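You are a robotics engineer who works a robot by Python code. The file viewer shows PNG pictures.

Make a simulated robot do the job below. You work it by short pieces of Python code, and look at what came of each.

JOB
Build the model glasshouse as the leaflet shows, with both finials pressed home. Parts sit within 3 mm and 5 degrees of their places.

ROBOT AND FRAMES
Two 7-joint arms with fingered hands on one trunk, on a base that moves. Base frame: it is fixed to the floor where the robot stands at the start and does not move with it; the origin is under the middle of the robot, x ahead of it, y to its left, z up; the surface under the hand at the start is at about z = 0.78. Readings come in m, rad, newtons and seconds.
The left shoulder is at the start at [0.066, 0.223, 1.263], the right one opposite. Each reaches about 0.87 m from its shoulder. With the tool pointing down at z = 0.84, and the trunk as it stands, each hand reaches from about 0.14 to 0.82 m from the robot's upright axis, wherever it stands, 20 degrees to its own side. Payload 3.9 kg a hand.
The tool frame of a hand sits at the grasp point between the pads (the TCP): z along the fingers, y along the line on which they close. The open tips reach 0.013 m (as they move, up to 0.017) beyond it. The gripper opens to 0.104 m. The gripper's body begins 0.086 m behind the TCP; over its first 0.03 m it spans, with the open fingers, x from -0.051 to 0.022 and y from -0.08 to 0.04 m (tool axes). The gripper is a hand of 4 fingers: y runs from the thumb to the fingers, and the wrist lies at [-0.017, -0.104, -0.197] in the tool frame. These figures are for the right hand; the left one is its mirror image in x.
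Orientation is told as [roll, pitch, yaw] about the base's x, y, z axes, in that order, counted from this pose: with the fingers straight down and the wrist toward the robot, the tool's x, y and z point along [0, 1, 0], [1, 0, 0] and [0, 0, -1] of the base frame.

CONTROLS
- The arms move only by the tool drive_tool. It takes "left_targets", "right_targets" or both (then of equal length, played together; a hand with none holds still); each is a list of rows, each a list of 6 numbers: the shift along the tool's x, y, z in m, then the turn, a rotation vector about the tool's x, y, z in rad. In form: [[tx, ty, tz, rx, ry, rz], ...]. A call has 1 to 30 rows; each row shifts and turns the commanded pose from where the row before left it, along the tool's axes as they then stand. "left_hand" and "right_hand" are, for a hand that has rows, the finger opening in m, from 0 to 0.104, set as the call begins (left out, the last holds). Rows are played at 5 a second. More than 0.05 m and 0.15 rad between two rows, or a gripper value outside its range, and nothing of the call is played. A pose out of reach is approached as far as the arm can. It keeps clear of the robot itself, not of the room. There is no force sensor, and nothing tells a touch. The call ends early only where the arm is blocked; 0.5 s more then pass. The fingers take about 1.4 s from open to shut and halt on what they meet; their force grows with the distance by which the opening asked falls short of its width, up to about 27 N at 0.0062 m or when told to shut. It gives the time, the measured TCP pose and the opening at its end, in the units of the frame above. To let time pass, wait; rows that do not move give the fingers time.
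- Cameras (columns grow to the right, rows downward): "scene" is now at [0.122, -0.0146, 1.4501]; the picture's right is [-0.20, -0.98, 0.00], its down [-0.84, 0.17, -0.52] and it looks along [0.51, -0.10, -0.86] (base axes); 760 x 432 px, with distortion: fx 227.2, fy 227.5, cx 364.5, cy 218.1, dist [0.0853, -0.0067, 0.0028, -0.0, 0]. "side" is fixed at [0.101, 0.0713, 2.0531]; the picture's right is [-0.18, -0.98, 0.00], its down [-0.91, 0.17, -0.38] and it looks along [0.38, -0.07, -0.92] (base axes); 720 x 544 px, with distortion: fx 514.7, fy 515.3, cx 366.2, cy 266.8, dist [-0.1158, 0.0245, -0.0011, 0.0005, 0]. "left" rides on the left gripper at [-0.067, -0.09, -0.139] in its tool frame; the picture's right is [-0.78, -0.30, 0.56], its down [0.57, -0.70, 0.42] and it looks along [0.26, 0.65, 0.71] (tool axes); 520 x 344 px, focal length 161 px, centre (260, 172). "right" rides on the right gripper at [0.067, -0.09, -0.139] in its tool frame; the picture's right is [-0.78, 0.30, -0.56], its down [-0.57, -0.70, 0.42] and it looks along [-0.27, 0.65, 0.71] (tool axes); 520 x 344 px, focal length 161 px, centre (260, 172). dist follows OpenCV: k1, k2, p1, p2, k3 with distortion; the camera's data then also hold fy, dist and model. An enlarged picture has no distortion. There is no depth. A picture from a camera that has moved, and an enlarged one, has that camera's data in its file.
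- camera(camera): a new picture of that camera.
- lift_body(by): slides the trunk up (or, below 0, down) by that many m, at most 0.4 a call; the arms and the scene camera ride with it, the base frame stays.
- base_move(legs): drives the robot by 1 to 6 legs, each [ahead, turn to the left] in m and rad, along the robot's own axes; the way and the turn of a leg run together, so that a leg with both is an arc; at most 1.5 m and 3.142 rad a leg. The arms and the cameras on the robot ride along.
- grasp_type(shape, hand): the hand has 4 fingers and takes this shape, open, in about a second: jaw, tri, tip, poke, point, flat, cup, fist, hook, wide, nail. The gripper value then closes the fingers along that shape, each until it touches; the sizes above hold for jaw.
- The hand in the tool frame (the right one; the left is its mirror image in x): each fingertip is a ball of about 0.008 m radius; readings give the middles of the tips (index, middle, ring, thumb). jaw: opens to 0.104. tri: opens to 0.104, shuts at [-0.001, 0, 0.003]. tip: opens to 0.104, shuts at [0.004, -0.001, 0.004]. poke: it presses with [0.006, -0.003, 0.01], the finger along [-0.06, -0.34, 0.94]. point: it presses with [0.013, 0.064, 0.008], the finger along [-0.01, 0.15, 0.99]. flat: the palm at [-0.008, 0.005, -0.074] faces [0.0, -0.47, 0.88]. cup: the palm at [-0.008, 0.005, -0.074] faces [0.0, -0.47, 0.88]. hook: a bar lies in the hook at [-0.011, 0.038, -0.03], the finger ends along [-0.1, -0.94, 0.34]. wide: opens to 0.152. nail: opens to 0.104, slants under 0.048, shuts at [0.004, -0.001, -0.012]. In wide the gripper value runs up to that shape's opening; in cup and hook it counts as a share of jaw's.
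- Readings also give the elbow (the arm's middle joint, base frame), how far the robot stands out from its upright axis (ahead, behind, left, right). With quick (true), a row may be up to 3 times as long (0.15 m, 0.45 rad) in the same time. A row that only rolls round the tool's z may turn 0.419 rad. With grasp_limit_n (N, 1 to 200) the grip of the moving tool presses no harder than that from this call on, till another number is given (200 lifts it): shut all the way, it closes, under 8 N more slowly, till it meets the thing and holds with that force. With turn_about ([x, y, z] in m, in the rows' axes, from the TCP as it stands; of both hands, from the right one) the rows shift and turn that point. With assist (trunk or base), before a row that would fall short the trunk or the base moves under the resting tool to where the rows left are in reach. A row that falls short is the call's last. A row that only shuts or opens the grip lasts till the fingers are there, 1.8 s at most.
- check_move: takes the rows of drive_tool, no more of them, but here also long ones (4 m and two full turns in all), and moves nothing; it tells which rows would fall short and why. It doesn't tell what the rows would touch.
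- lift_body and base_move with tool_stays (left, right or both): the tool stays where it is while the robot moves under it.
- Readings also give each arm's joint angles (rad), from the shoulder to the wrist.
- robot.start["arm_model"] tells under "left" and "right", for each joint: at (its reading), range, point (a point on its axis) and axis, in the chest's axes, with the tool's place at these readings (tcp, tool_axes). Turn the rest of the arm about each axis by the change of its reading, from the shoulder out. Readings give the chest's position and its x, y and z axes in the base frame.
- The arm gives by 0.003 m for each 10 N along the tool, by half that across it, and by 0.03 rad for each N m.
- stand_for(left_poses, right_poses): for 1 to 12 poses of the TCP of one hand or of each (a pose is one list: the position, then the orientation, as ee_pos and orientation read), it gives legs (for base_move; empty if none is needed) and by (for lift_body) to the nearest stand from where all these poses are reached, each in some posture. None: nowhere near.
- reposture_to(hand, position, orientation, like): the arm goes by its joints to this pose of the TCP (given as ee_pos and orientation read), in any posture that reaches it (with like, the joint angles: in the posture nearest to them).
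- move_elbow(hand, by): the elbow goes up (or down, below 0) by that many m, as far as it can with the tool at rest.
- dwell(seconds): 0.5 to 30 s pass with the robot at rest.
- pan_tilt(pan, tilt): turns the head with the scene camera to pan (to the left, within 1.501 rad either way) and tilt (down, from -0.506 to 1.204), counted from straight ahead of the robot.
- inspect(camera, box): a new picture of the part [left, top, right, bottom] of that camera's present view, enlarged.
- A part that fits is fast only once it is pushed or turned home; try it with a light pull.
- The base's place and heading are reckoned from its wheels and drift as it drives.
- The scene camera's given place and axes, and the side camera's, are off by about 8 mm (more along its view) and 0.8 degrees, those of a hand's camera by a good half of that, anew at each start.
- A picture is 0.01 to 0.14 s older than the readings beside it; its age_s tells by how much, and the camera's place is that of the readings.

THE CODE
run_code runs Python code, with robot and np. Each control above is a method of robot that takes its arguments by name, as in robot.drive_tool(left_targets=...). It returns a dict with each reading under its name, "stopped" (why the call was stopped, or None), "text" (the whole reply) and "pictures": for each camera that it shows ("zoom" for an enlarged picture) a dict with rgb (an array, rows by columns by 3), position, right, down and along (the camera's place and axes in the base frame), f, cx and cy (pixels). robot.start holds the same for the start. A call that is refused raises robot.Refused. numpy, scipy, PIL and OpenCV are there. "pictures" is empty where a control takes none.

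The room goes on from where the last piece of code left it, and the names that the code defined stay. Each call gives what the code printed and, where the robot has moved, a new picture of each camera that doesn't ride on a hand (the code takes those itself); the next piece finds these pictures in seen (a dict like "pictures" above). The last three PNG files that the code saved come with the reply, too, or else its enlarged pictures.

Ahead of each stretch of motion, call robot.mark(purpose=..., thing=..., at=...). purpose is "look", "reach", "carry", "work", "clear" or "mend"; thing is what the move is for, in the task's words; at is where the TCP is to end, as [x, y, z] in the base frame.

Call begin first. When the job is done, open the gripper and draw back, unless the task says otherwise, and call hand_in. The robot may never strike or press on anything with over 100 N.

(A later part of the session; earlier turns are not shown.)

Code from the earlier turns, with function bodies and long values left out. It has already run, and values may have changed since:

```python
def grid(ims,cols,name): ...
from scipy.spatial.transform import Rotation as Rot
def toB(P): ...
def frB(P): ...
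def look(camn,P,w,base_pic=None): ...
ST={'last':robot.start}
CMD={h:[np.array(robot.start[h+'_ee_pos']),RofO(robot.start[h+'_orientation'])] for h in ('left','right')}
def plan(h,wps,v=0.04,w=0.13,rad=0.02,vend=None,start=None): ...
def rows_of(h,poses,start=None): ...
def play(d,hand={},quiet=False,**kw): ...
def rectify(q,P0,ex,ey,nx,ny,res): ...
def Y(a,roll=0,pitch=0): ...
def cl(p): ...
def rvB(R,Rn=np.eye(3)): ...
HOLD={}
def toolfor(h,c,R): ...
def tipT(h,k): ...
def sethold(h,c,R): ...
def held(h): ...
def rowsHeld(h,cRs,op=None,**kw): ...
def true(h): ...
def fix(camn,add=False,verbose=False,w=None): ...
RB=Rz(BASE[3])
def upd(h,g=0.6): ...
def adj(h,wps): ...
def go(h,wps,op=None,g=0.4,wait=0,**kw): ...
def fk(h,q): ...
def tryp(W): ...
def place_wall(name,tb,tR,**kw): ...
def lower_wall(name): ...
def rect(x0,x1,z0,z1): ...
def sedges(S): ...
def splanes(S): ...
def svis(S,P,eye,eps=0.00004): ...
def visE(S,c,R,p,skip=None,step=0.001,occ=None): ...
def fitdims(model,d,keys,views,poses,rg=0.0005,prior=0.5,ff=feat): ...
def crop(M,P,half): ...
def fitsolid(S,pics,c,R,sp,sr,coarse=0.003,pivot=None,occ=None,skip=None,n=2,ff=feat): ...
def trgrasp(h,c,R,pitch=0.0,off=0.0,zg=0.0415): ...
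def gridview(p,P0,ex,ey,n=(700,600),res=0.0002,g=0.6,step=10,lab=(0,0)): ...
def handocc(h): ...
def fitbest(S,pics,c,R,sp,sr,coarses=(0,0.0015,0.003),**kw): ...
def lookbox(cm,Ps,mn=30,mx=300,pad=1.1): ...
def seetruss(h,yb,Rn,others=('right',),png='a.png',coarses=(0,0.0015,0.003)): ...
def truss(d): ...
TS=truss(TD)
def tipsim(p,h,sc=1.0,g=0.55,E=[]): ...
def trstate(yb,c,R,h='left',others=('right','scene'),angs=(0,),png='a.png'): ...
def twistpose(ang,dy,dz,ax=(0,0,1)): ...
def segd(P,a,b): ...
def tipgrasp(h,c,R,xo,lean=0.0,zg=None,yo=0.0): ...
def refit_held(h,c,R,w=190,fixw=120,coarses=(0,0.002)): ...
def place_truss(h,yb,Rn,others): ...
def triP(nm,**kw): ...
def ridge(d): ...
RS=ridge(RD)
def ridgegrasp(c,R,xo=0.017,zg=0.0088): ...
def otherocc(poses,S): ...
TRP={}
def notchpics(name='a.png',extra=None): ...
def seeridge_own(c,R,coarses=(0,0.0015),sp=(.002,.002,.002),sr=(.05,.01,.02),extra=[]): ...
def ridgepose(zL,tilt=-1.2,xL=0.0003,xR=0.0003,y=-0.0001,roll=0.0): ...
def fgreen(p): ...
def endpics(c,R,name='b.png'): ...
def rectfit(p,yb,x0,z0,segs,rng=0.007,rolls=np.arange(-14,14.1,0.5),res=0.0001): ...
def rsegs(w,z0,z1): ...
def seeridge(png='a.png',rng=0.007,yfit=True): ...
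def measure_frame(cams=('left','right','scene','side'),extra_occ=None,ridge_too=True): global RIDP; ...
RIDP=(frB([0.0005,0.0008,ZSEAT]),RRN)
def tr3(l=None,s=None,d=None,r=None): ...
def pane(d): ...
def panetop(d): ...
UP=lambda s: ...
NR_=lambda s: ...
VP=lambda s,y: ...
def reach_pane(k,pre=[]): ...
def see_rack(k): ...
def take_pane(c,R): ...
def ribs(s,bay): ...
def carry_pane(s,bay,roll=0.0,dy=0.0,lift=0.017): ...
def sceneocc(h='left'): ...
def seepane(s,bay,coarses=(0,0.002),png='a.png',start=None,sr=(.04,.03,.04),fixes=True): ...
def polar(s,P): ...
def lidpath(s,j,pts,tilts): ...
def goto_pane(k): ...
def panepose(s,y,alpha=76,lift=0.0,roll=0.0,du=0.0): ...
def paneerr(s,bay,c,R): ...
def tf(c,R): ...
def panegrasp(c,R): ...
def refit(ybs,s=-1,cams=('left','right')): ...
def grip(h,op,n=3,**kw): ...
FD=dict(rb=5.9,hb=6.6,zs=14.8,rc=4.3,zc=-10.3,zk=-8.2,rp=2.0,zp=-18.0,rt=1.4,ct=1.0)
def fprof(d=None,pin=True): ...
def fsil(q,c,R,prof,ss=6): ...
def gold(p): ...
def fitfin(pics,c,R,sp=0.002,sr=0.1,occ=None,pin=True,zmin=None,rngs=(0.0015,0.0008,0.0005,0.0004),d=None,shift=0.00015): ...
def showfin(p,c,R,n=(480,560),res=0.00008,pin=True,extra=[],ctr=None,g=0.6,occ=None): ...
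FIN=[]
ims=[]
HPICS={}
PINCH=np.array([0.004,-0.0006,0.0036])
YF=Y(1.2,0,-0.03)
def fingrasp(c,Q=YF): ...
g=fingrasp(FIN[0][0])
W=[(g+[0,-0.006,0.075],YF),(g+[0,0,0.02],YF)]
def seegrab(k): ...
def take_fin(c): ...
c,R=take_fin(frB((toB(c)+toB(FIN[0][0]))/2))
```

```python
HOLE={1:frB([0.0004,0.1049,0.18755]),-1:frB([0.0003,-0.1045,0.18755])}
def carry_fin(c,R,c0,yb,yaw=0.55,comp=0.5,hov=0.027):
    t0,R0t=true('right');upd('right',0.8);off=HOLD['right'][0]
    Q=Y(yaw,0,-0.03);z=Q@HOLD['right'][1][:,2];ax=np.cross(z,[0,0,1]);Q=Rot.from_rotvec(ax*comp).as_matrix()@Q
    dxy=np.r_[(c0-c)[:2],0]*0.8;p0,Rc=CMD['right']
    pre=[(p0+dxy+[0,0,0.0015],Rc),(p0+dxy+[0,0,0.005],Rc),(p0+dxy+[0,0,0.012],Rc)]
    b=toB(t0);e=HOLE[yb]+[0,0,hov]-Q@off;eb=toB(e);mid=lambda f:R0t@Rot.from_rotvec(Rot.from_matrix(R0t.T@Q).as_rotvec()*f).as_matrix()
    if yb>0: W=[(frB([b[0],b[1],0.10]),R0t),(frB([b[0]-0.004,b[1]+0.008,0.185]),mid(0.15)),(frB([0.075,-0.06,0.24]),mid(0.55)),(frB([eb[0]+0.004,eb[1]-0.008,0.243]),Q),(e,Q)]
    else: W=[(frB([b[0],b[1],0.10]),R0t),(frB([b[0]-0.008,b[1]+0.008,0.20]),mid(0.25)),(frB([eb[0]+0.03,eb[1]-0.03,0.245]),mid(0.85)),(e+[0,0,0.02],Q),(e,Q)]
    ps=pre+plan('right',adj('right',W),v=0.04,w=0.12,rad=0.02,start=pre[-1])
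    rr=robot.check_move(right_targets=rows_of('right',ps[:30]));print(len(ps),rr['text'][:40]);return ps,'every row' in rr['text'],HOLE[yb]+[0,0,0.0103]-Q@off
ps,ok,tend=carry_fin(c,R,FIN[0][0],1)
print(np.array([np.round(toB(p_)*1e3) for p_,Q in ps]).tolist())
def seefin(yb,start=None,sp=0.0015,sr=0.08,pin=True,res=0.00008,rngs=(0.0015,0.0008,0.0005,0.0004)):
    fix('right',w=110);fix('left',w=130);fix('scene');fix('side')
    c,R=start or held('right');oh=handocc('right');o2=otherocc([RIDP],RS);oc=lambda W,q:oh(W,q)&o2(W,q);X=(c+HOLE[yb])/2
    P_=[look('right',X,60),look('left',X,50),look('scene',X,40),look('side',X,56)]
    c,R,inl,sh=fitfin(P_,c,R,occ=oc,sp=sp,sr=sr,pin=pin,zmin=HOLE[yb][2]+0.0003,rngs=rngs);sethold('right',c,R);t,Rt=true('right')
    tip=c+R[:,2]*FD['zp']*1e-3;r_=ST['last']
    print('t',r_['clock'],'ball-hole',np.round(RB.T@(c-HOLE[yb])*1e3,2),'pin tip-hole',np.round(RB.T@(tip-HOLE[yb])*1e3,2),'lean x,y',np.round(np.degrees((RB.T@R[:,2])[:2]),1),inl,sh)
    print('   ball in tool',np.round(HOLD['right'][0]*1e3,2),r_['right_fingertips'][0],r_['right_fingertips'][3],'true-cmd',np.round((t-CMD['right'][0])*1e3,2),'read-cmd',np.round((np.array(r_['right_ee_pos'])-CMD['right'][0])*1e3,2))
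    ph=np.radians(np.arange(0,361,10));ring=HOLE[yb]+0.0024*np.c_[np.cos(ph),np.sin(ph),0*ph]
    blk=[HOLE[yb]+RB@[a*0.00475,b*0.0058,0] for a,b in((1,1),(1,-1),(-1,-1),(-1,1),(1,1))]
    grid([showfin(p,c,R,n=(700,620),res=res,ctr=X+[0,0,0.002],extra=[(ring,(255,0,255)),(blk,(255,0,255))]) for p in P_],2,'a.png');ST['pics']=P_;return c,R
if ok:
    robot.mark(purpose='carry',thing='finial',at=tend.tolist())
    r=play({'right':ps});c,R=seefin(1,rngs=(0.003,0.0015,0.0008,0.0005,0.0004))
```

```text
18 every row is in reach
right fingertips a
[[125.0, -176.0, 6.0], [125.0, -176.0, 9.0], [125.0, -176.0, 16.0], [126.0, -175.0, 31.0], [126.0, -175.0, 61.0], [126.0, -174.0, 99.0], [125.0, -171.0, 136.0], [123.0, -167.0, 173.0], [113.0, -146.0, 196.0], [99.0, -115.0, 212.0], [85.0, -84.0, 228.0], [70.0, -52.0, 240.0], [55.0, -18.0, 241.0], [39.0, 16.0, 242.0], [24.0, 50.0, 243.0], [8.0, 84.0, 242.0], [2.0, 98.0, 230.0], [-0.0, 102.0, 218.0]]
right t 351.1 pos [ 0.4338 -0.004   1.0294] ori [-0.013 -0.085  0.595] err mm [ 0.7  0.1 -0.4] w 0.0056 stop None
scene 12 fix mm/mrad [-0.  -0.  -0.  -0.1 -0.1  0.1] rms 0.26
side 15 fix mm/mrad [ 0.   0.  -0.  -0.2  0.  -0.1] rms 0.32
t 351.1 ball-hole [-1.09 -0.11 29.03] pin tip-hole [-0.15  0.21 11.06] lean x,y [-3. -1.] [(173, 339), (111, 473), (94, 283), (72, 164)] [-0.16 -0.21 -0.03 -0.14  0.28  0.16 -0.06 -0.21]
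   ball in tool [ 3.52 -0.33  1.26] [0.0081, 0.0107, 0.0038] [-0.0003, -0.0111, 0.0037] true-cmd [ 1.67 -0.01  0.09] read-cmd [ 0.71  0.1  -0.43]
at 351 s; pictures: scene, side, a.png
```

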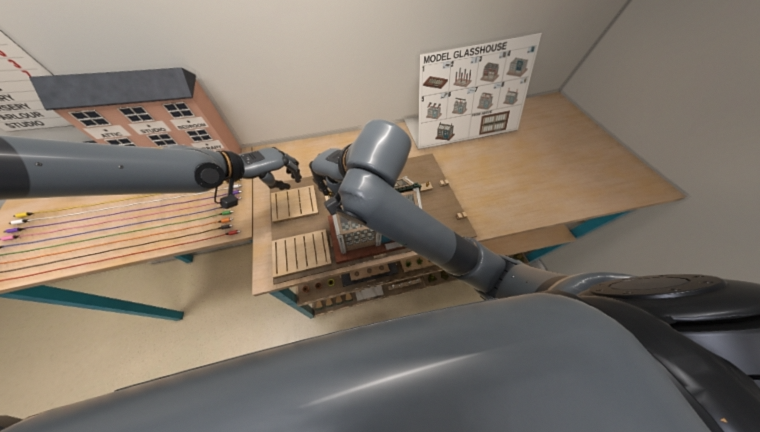

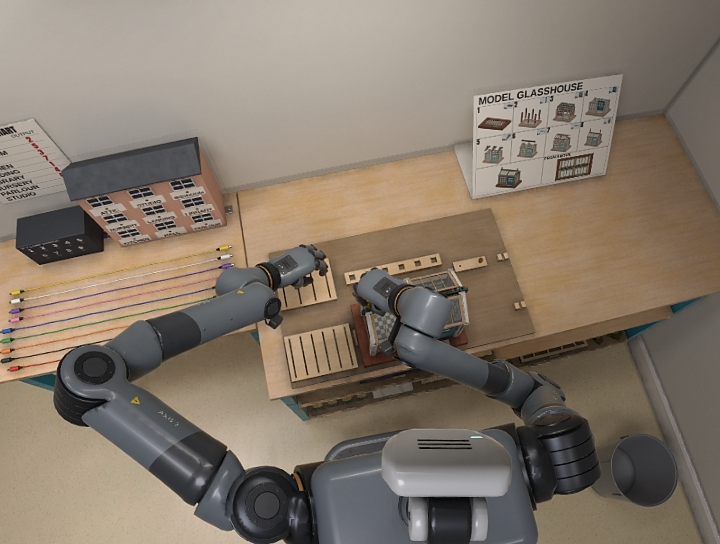

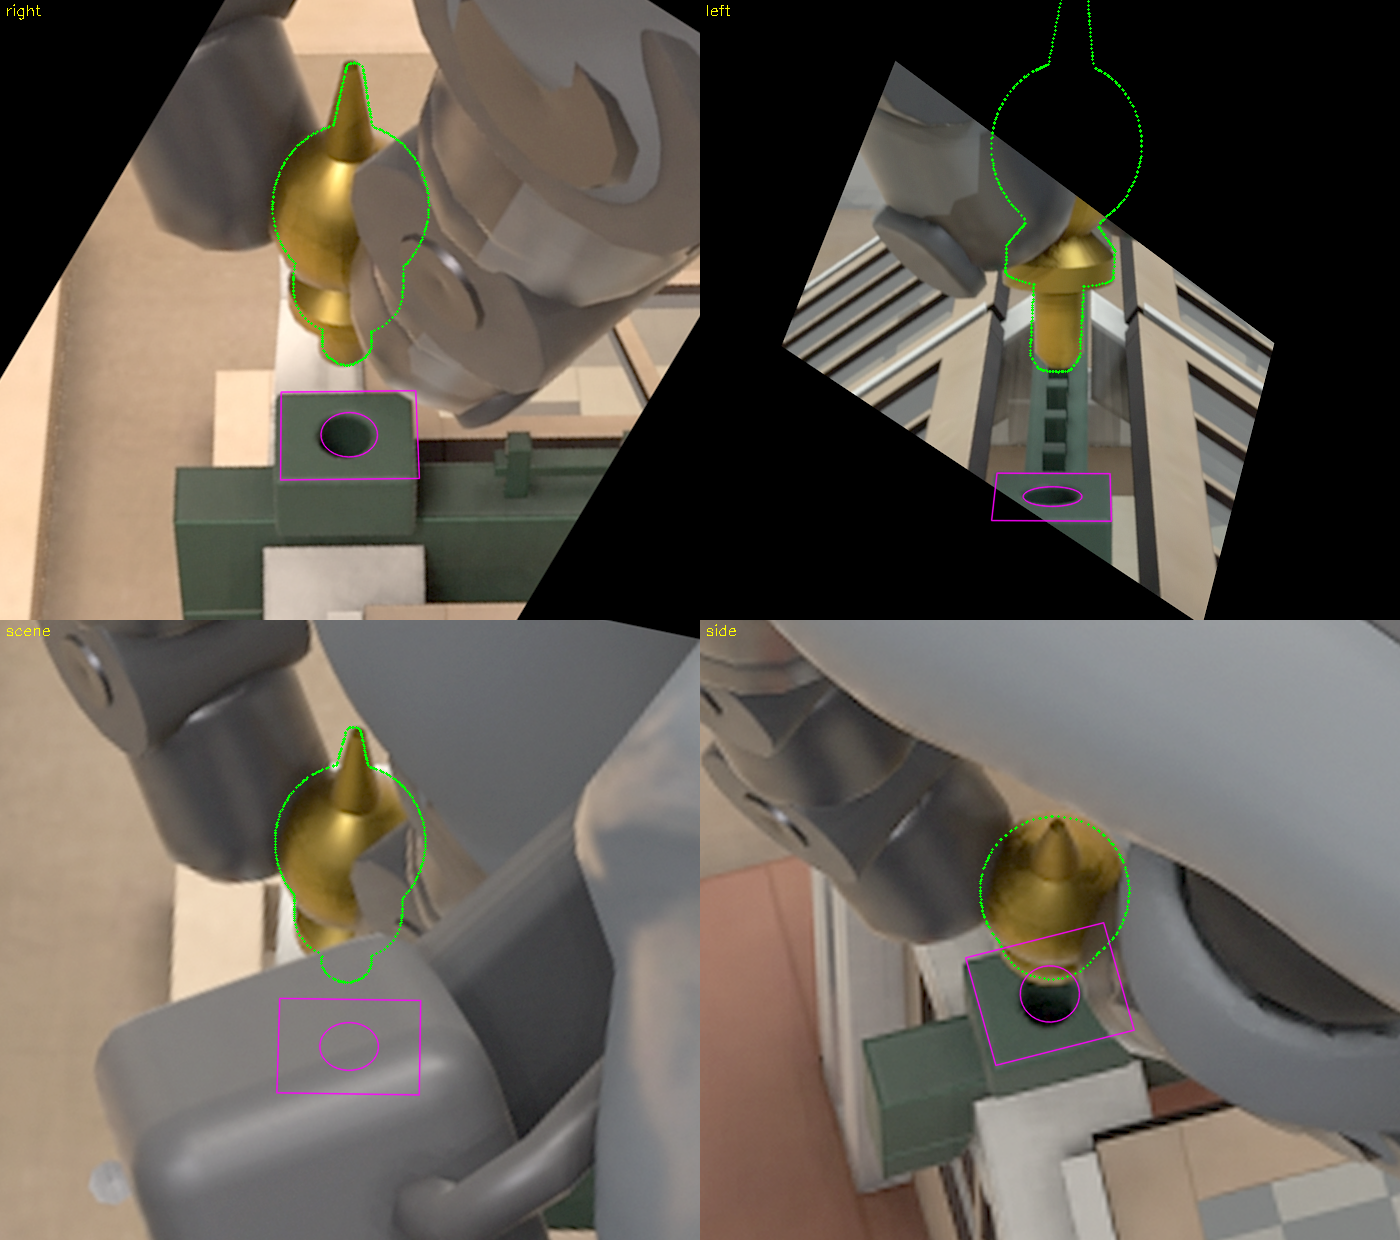

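```python
p=look('left',c,84);p2=look('left',c+R[:,2]*-0.012,44);q=cl(p2);X=c+R[:,2]*-0.0103;v=q['position']-X;v/=np.linalg.norm(v);ex=np.cross(R[:,2],v);ex/=np.linalg.norm(ex);ey=-np.cross(v,ex)
print('elev',np.degrees(np.arcsin(v@R[:,2])))
a=gridview(p2,X,ex,ey,n=(560,600),res=0.00003,step=1)
b=tipsim(p,'right',1.6)
grid([a,b],2,'a.png');print([np.round(RB.T@(tipT('right',j)-c)*1e3,1) for j in(0,3)])
```

```text
elev 13.07754891306794
[array([ 7.1,  9.8, -1.7]), array([-6.9, -8.8, -3.3])]
at 351 s; pictures: a.png
```

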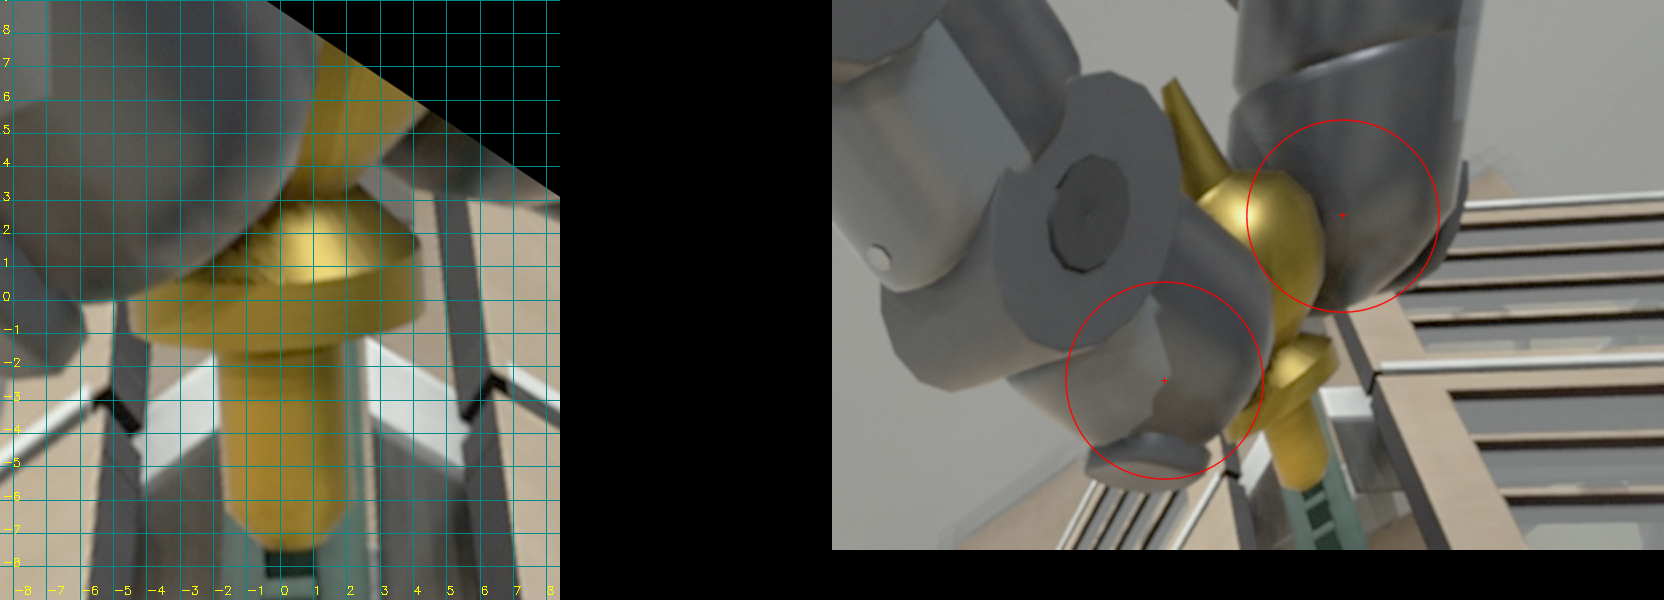

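```python
FD.update(rp=1.8,rt=1.1,ct=1.1,zp=-17.3,rc=4.4,zk=-8.6,zc=-10.3)
def fprof(d=None,pin=True):
    d=d or FD;P=[(0.01,d['zs']+0.05),(0.55,d['zs']),(1.75,d['hb']*0.96)]
    for a in np.radians(np.arange(24,152,7.0)): P.append((d['rb']*np.sin(a),d['hb']*np.cos(a)))
    P+=[(2.2,-6.5),(d['rc'],d['zk']),(d['rc'],d['zc']),(d['rp'],d['zc']-0.01)]
    if pin: P+=[(d['rp'],d['zp']+d['ct']),(d['rt'],d['zp'])]
    return np.array(P)*1e-3
def holefit(pics,X):
    obs=[]
    for p in pics:
        im=rectify(cl(p),X,RB[:,0],RB[:,1],200,200,0.00004).astype(float).sum(2);yy,xx=np.mgrid[:200,:200];rr=np.hypot(xx-99.5,yy-99.5)*0.04
        from scipy.signal import fftconvolve
        ky,kx=np.mgrid[-80:81,-80:81];kr=np.hypot(kx,ky)*0.04;K=((kr>2.4)&(kr<3.0))/((kr>2.4)&(kr<3.0)).sum()-((kr>1.8)&(kr<=2.4))/((kr>1.8)&(kr<=2.4)).sum()
        S=fftconvolve(im,K,mode='valid');j,i=np.unravel_index(S.argmax(),S.shape);d=np.array([i-19.5,j-19.5,0])*0.00004
        obs.append((p['cam'],np.round(d[:2]*1e3,2).tolist(),round(S.max()/im.mean(),2)))
    return obs
def seefin(yb,start=None,sp=0.0015,sr=0.08,pin=True,res=0.00008,rngs=(0.0015,0.0008,0.0005,0.0004),cams=('right','left','scene','side')):
    fix('right',w=110);fix('left',w=130);fix('scene');fix('side')
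    c,R=start or held('right');oh=handocc('right');o2=otherocc([RIDP],RS);X=(c+HOLE[yb])/2
    oc=lambda W,q:oh(W,q)&o2(W,q)
    P_=[look('right',X+[0,0,0.003],64),look('left',X+[0,0,0.006],86 if yb>0 else 50),look('scene',X,40),look('side',X,56)]
    c,R,inl,sh=fitfin([p for p in P_ if p['cam'] in cams],c,R,occ=oc,sp=sp,sr=sr,pin=pin,zmin=HOLE[yb][2]+0.0003,rngs=rngs,shift=0.00025);sethold('right',c,R);t,Rt=true('right')
    tip=c+R[:,2]*FD['zp']*1e-3;r_=ST['last']
    print('t',r_['clock'],'ball-hole',np.round(RB.T@(c-HOLE[yb])*1e3,2),'pin tip-hole',np.round(RB.T@(tip-HOLE[yb])*1e3,2),'lean x,y',np.round(np.degrees((RB.T@R[:,2])[:2]),1),inl,sh)
    print('   ball in tool',np.round(HOLD['right'][0]*1e3,2),r_['right_fingertips'][0],r_['right_fingertips'][3],'true-cmd',np.round((t-CMD['right'][0])*1e3,2),'read-cmd',np.round((np.array(r_['right_ee_pos'])-CMD['right'][0])*1e3,2))
    ph=np.radians(np.arange(0,361,10));ring=HOLE[yb]+0.0024*np.c_[np.cos(ph),np.sin(ph),0*ph]
    blk=[HOLE[yb]+RB@[a*0.00475,b*0.0058,0] for a,b in((1,1),(1,-1),(-1,-1),(-1,1),(1,1))]
    grid([showfin(p,c,R,n=(700,680),res=res,ctr=X+[0,0,0.005],extra=[(ring,(255,0,255)),(blk,(255,0,255))]) for p in P_],2,'a.png');ST['pics']=P_;return c,R
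c,R=seefin(1,start=(c+RB@[0.0005,0,-0.0005],RB.copy()));print(holefit(ST['pics'],HOLE[1]))
```

```text
scene 13 fix mm/mrad [-0.  -0.  -0.  -0.1 -0.   0.7] rms 0.43
side 15 fix mm/mrad [ 0.   0.  -0.  -0.2  0.   0.1] rms 0.32
t 351.1 ball-hole [-0.53 -0.22 28.11] pin tip-hole [-0.63  0.08 10.81] lean x,y [ 0.3 -1. ] [(154, 327), (228, 468), (91, 299), (66, 165)] [-0.13 -0.31 -0.21 -0.26  0.3   0.29 -0.   -0.02]
   ball in tool [3.15 0.01 2.22] [0.0081, 0.0107, 0.0038] [-0.0003, -0.0111, 0.0037] true-cmd [ 1.66 -0.01  0.09] read-cmd [ 0.71  0.1  -0.43]
[('right', [-0.18, 0.42], np.float64(0.8)), ('left', [0.18, -0.1], np.float64(0.46)), ('scene', [-0.78, -0.78], np.float64(0.05)), ('side', [-0.26, 0.22], np.float64(0.46))]
at 351 s; pictures: a.png
```

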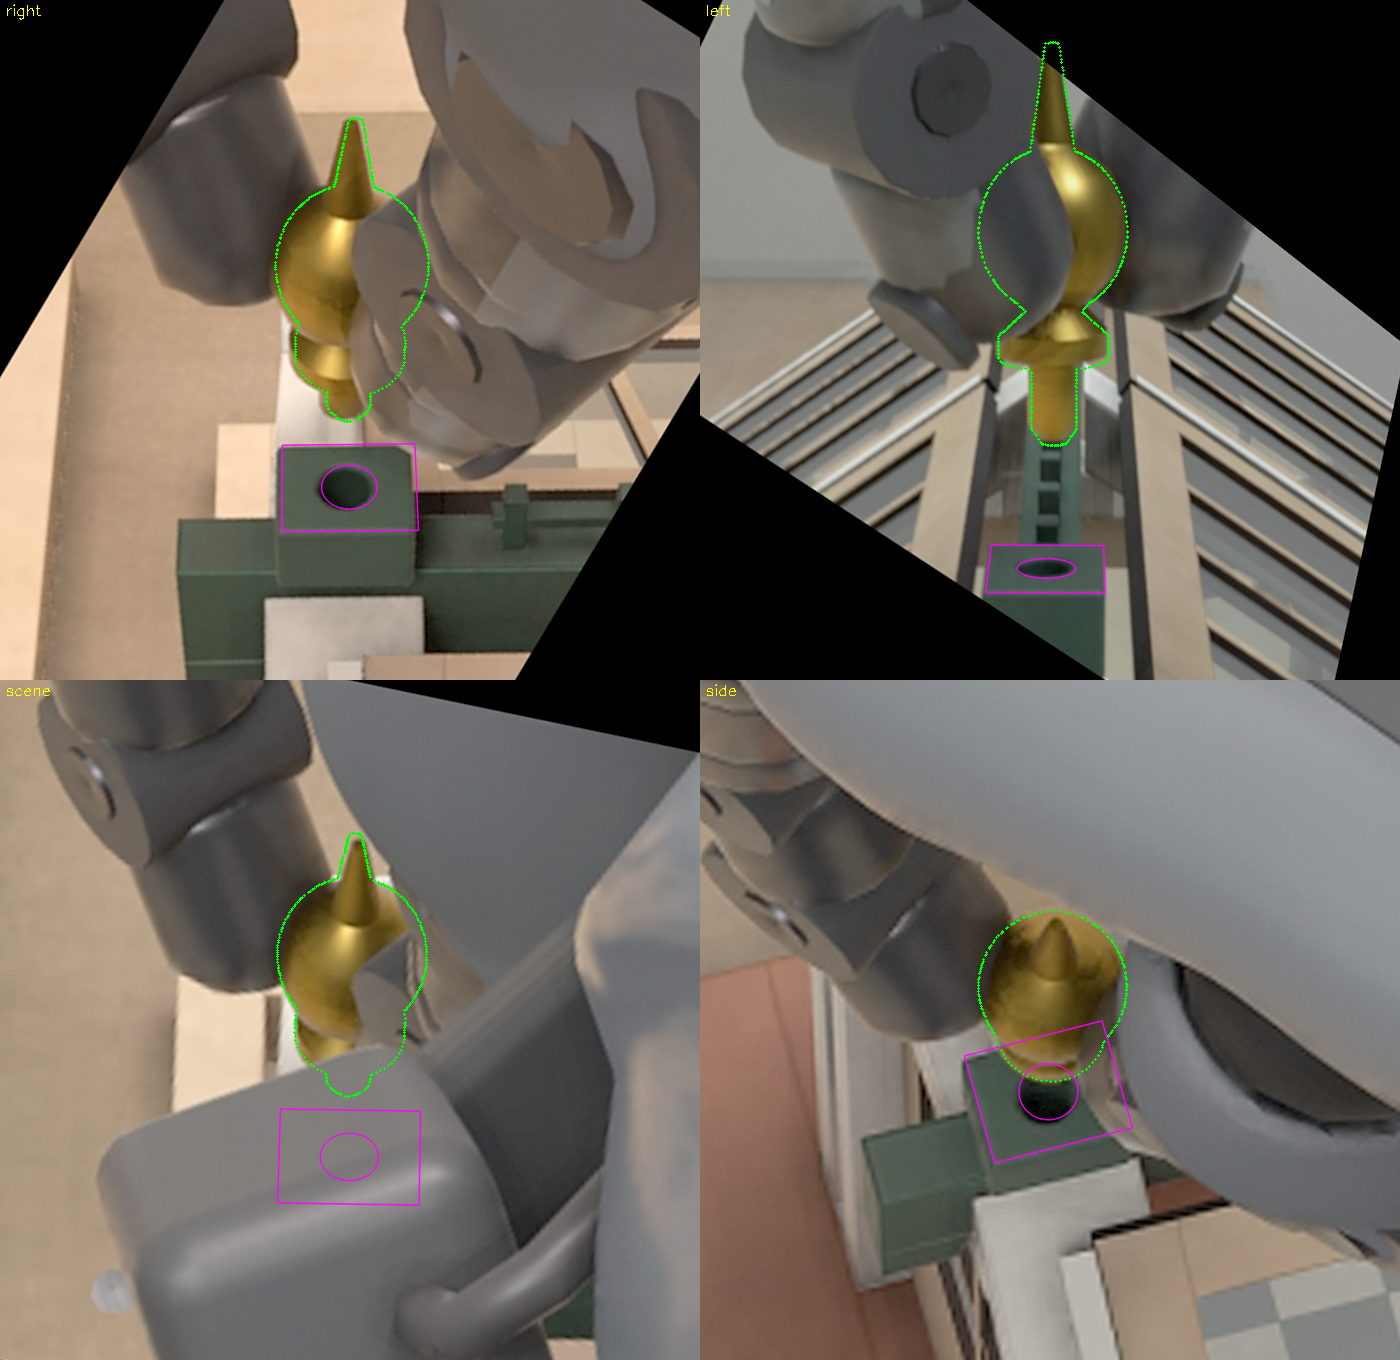

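```python
def finpose(yb,ztip,dx=0,dy=0,R0=None):
    c,R=held('right');Rn=Rot.from_rotvec(np.cross(R[:,2],[0,0,1])).as_matrix()@R
    return HOLE[yb]+RB@[dx,dy,ztip-FD['zp']*1e-3],Rn
r=rowsHeld('right',[finpose(1,0.008,0.0001,0.0001),finpose(1,0.004,0.0001,0.0001),finpose(1,0.002,0.0001,0.0001)])
c,R=seefin(1,res=0.00007);print(holefit(ST['pics'],HOLE[1]))
```

```text
right t 352.0 pos [ 0.4347 -0.0038  1.0224] ori [-0.034 -0.085  0.598] err mm [ 1.  -0.1  1.3] w 0.0056 stop None
scene 12 fix mm/mrad [ 0.  -0.  -0.  -0.1  0.2  1.1] rms 0.57
side 14 fix mm/mrad [ 0.   0.  -0.  -0.2 -0.  -0.2] rms 0.33
t 352.0 ball-hole [ 1.18  0.08 19.61] pin tip-hole [1.2  0.01 2.31] lean x,y [-0.1  0.2] [(172, 339), (242, 476), (77, 278), (26, 157)] [-0.1  -0.17 -0.27 -0.23  0.27  0.19 -0.14  0.07]
   ball in tool [3.14 0.21 2.57] [0.0081, 0.0107, 0.0038] [-0.0003, -0.0111, 0.0037] true-cmd [ 2.54 -0.1   0.74] read-cmd [ 1.01 -0.08  1.32]
[('right', [-0.34, 0.3], np.float64(0.64)), ('left', [0.06, -0.26], np.float64(0.44)), ('scene', [0.78, -0.54], np.float64(0.1)), ('side', [-0.78, 0.78], np.float64(0.22))]
at 352 s; pictures: scene, side, a.png
```

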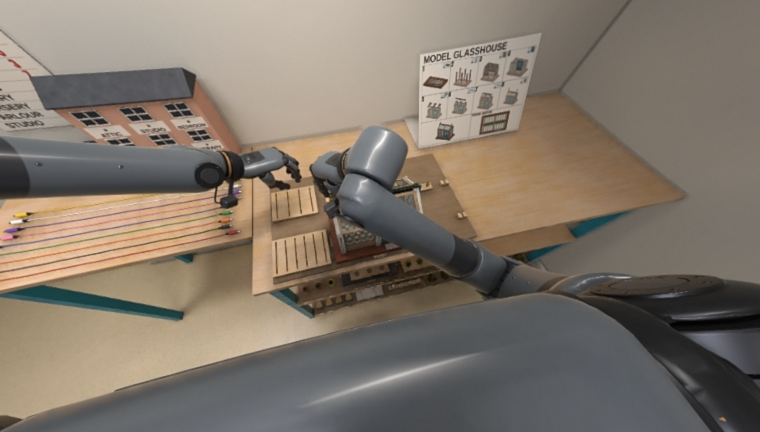

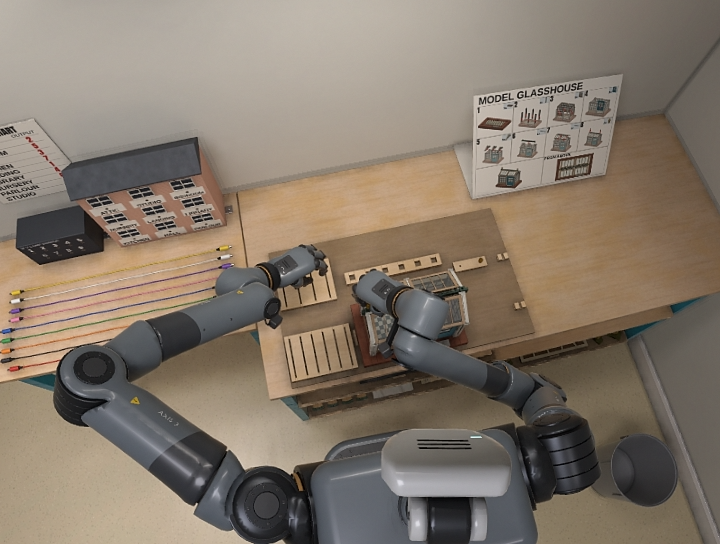

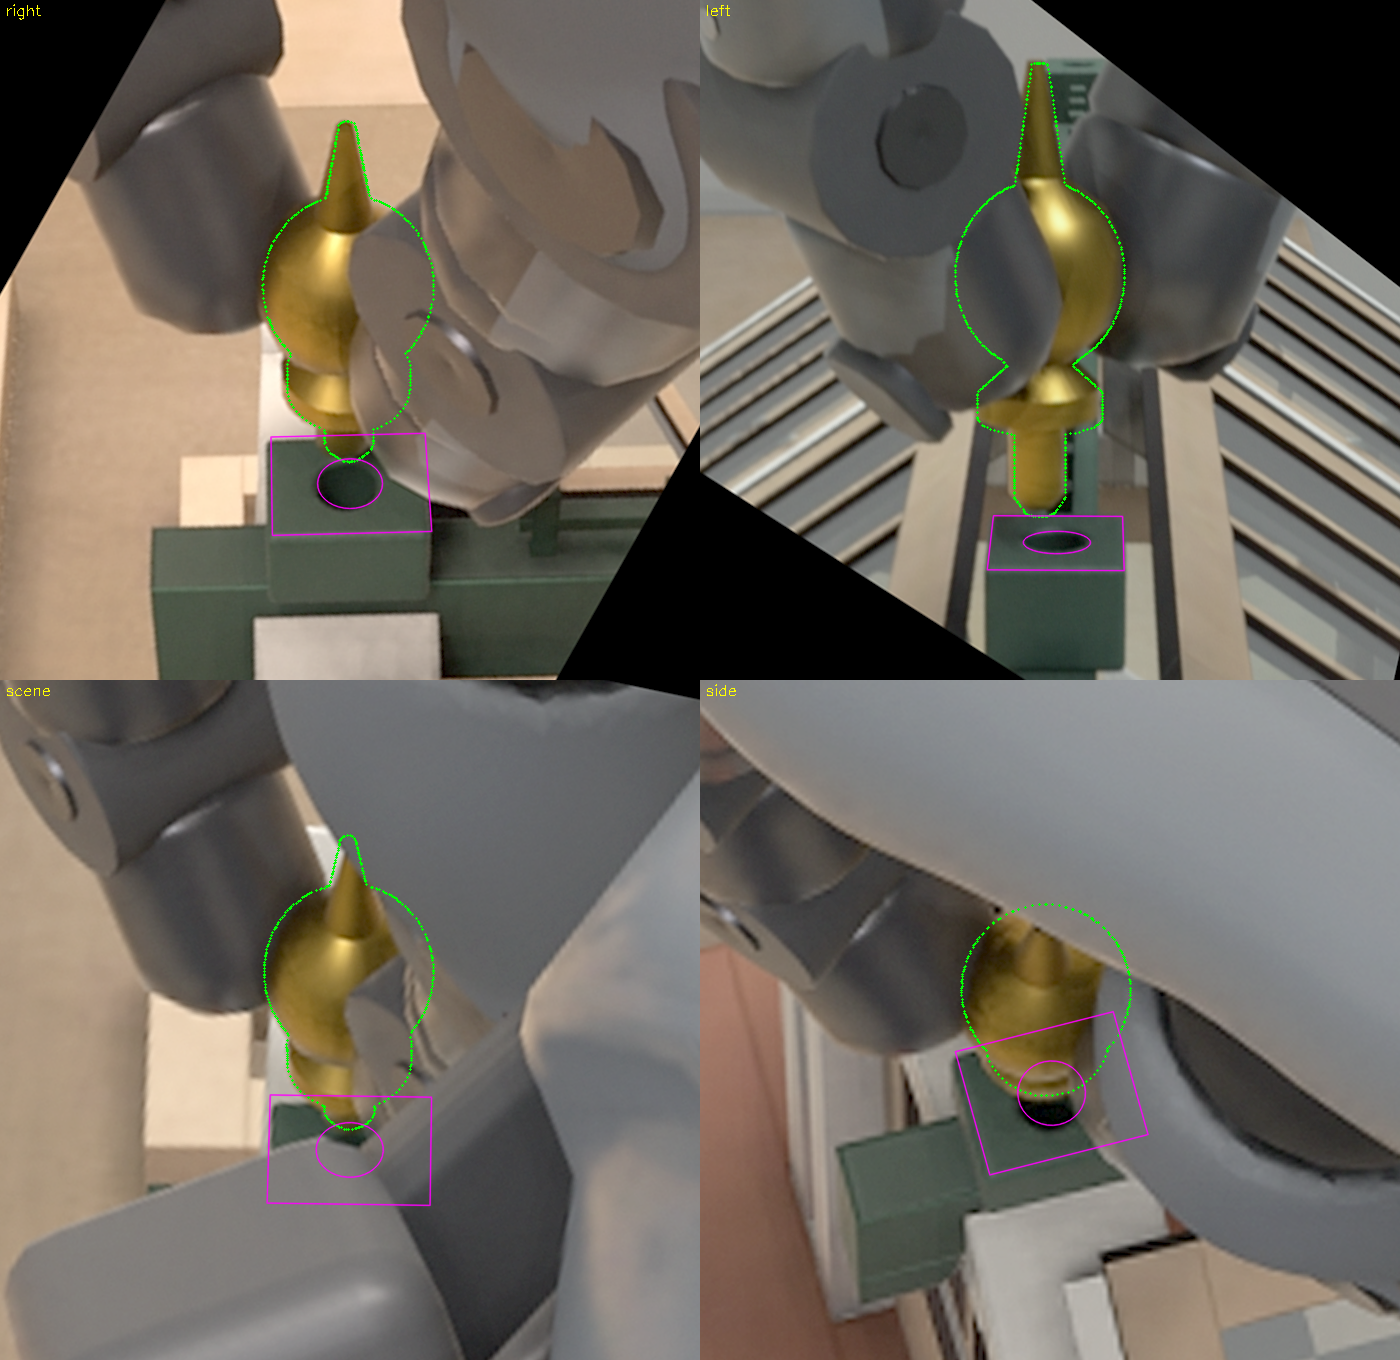

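```python
r=rowsHeld('right',[finpose(1,0.0015,-0.0001,0.0),finpose(1,0.0007,-0.0001,0.0)])
c,R=seefin(1,res=0.00006,cams=('right','left'));print(holefit(ST['pics'][:2],HOLE[1]))
```

```text
right t 352.8 pos [ 0.4348 -0.0051  1.0197] ori [-0.032 -0.085  0.598] err mm [ 2.4 -1.2  0.2] w 0.0056 stop None
scene 10 fix mm/mrad [ 0.  -0.  -0.  -0.1  0.2  0.8] rms 0.53
side 14 fix mm/mrad [ 0.   0.  -0.  -0.3 -0.  -0.5] rms 0.33
t 352.8 ball-hole [ 0.27 -0.23 17.67] pin tip-hole [ 0.3  -0.3   0.37] lean x,y [-0.1  0.2] [(155, 316), (259, 484)] [-0.23 -0.12 -0.05 -0.29]
   ball in tool [3.15 0.18 2.26] [0.0081, 0.0107, 0.0038] [-0.0003, -0.0111, 0.0037] true-cmd [ 2.98 -0.28  0.11] read-cmd [ 2.38 -1.23  0.25]
[('right', [-0.14, 0.34], np.float64(0.59)), ('left', [0.02, -0.26], np.float64(0.66))]
at 353 s; pictures: scene, side, a.png
```

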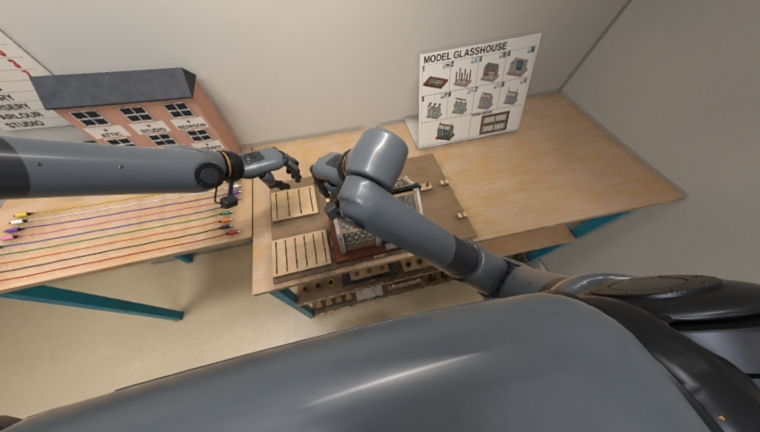

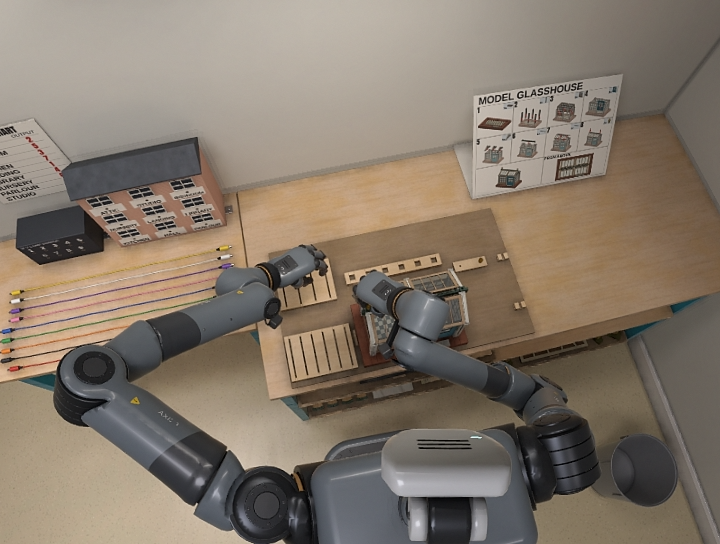

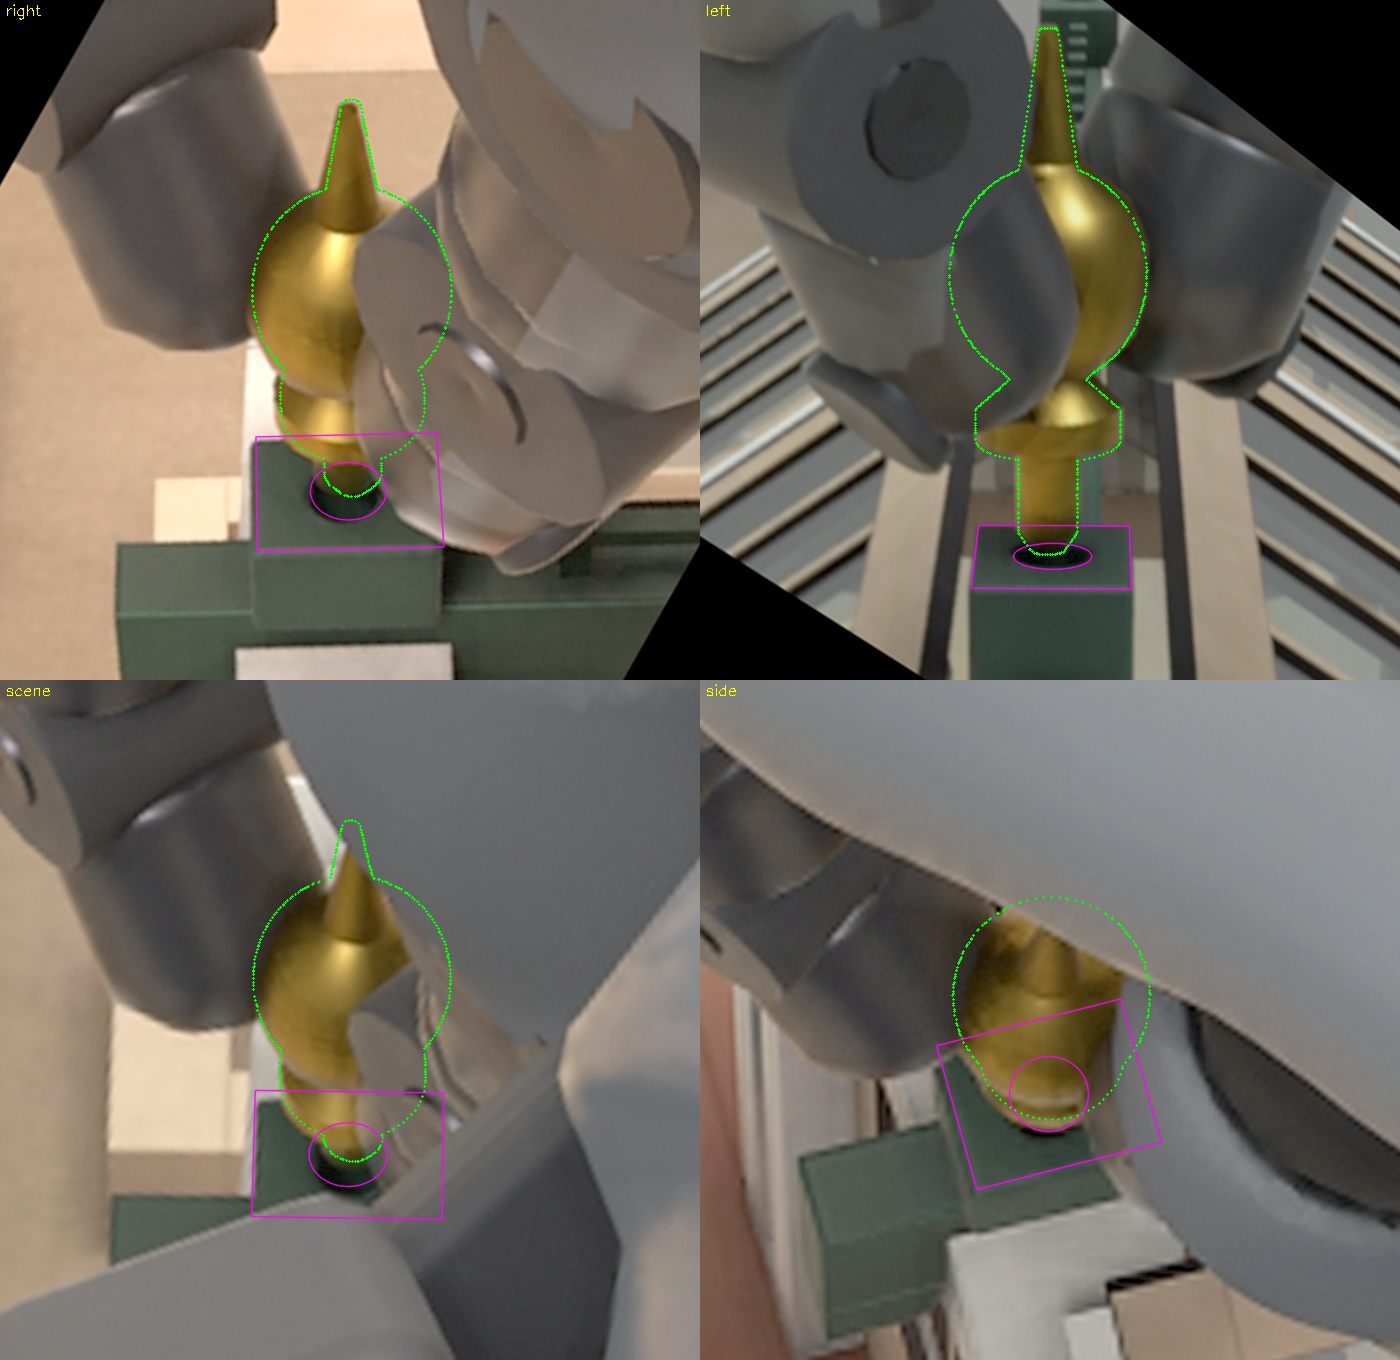

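```python
robot.mark(purpose='work',thing='finial',at=toolfor('right',*finpose(1,-0.007))[0].tolist())
r=rowsHeld('right',[finpose(1,z_,0.0001,-0.0001) for z_ in(-0.001,-0.003,-0.005,-0.0068)])
c,R=seefin(1,res=0.00006,cams=('right','left'),rngs=(0.002,0.001,0.0005,0.0004))
```

```text
right t 353.9 pos [ 0.4333 -0.0039  1.0127] ori [-0.017 -0.084  0.595] err mm [ 1.1 -0.1  0.4] w 0.0056 stop None
scene 9 fix mm/mrad [ 0.   0.  -0.  -0.2  0.1  0.1] rms 0.19
side 12 fix mm/mrad [ 0.   0.  -0.  -0.2 -0.  -0.3] rms 0.3
t 353.9 ball-hole [-0.25  0.18 11.33] pin tip-hole [-0.21  0.09 -5.97] lean x,y [-0.1  0.3] [(134, 316), (218, 483)] [-0.26 -0.03 -0.17 -0.22]
   ball in tool [3.26 0.03 2.03] [0.0081, 0.0107, 0.0038] [-0.0003, -0.0111, 0.0037] true-cmd [ 2.82 -0.03  0.71] read-cmd [ 1.05 -0.14  0.43]
at 354 s; pictures: scene, side, a.png
```

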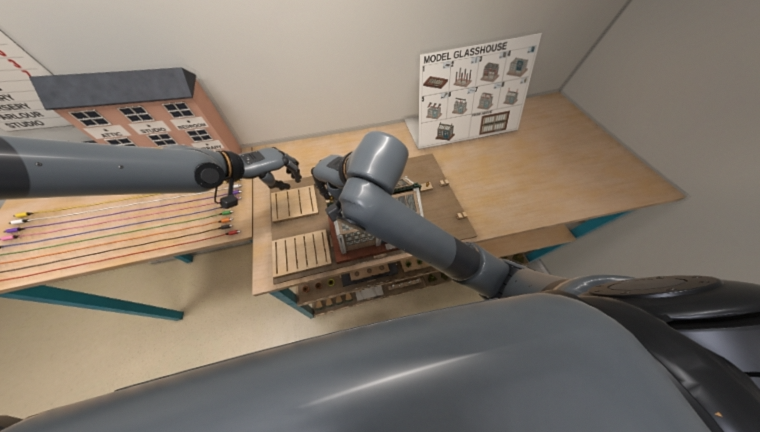

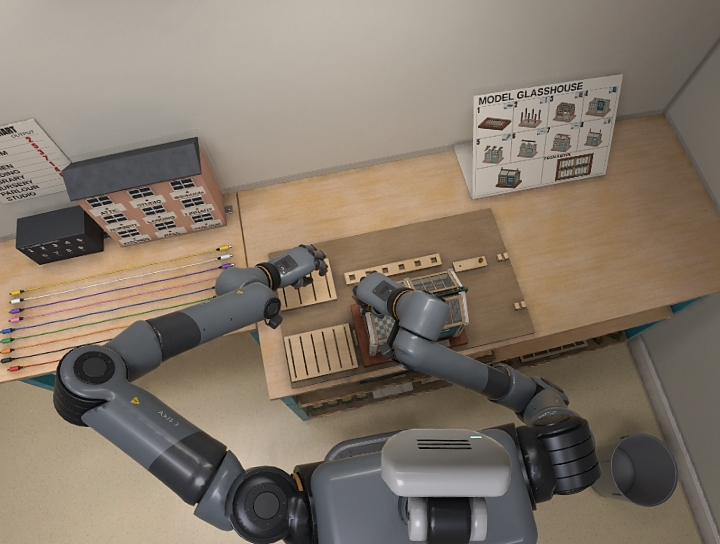

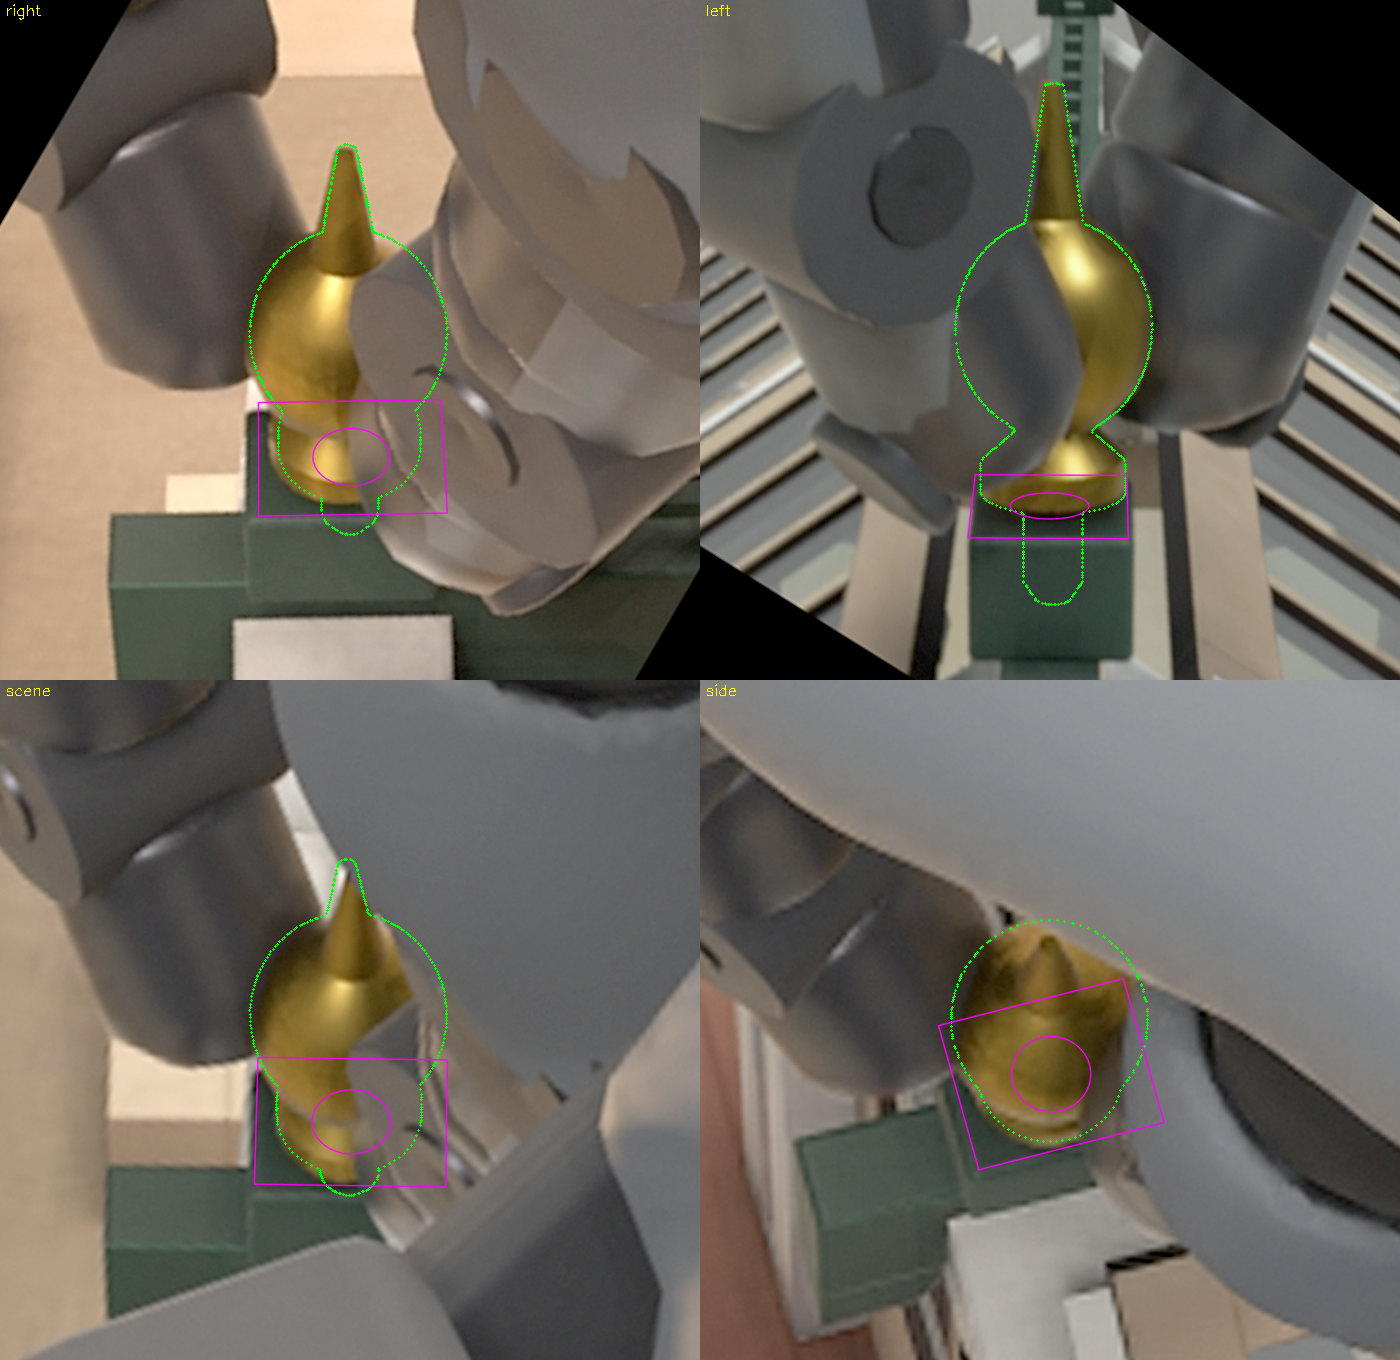

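```python
pS,RS_=CMD['right'][0].copy(),CMD['right'][1].copy()
r=play({'right':[(pS-[0,0,z_],RS_) for z_ in(0.0012,0.0024,0.0036,0.004)]})
c,R=seefin(1,res=0.00006,cams=('right','left'),start=(HOLE[1]+[0,0,0.0103],R),rngs=(0.002,0.001,0.0005,0.0004))
```

```text
right t 354.7 pos [ 0.4335 -0.0035  1.0114] ori [-0.017 -0.086  0.595] err mm [1.3 0.3 3.1] w 0.0059 stop None
scene 10 fix mm/mrad [ 0.  -0.  -0.  -0.1  0.1  0.2] rms 0.36
side 10 fix mm/mrad [ 0.   0.  -0.  -0.2 -0.  -0.7] rms 0.33
t 354.7 ball-hole [-0.54  0.63  9.98] pin tip-hole [-0.23  0.35 -7.32] lean x,y [-1.   0.9] [(124, 318), (204, 480)] [-0.24 -0.05 -0.14 -0.23]
   ball in tool [3.2  0.28 1.53] [0.0081, 0.0107, 0.0038] [-0.0003, -0.0111, 0.0037] true-cmd [2.32 0.33 2.83] read-cmd [1.25 0.26 3.13]
at 355 s; pictures: scene, side, a.png
```

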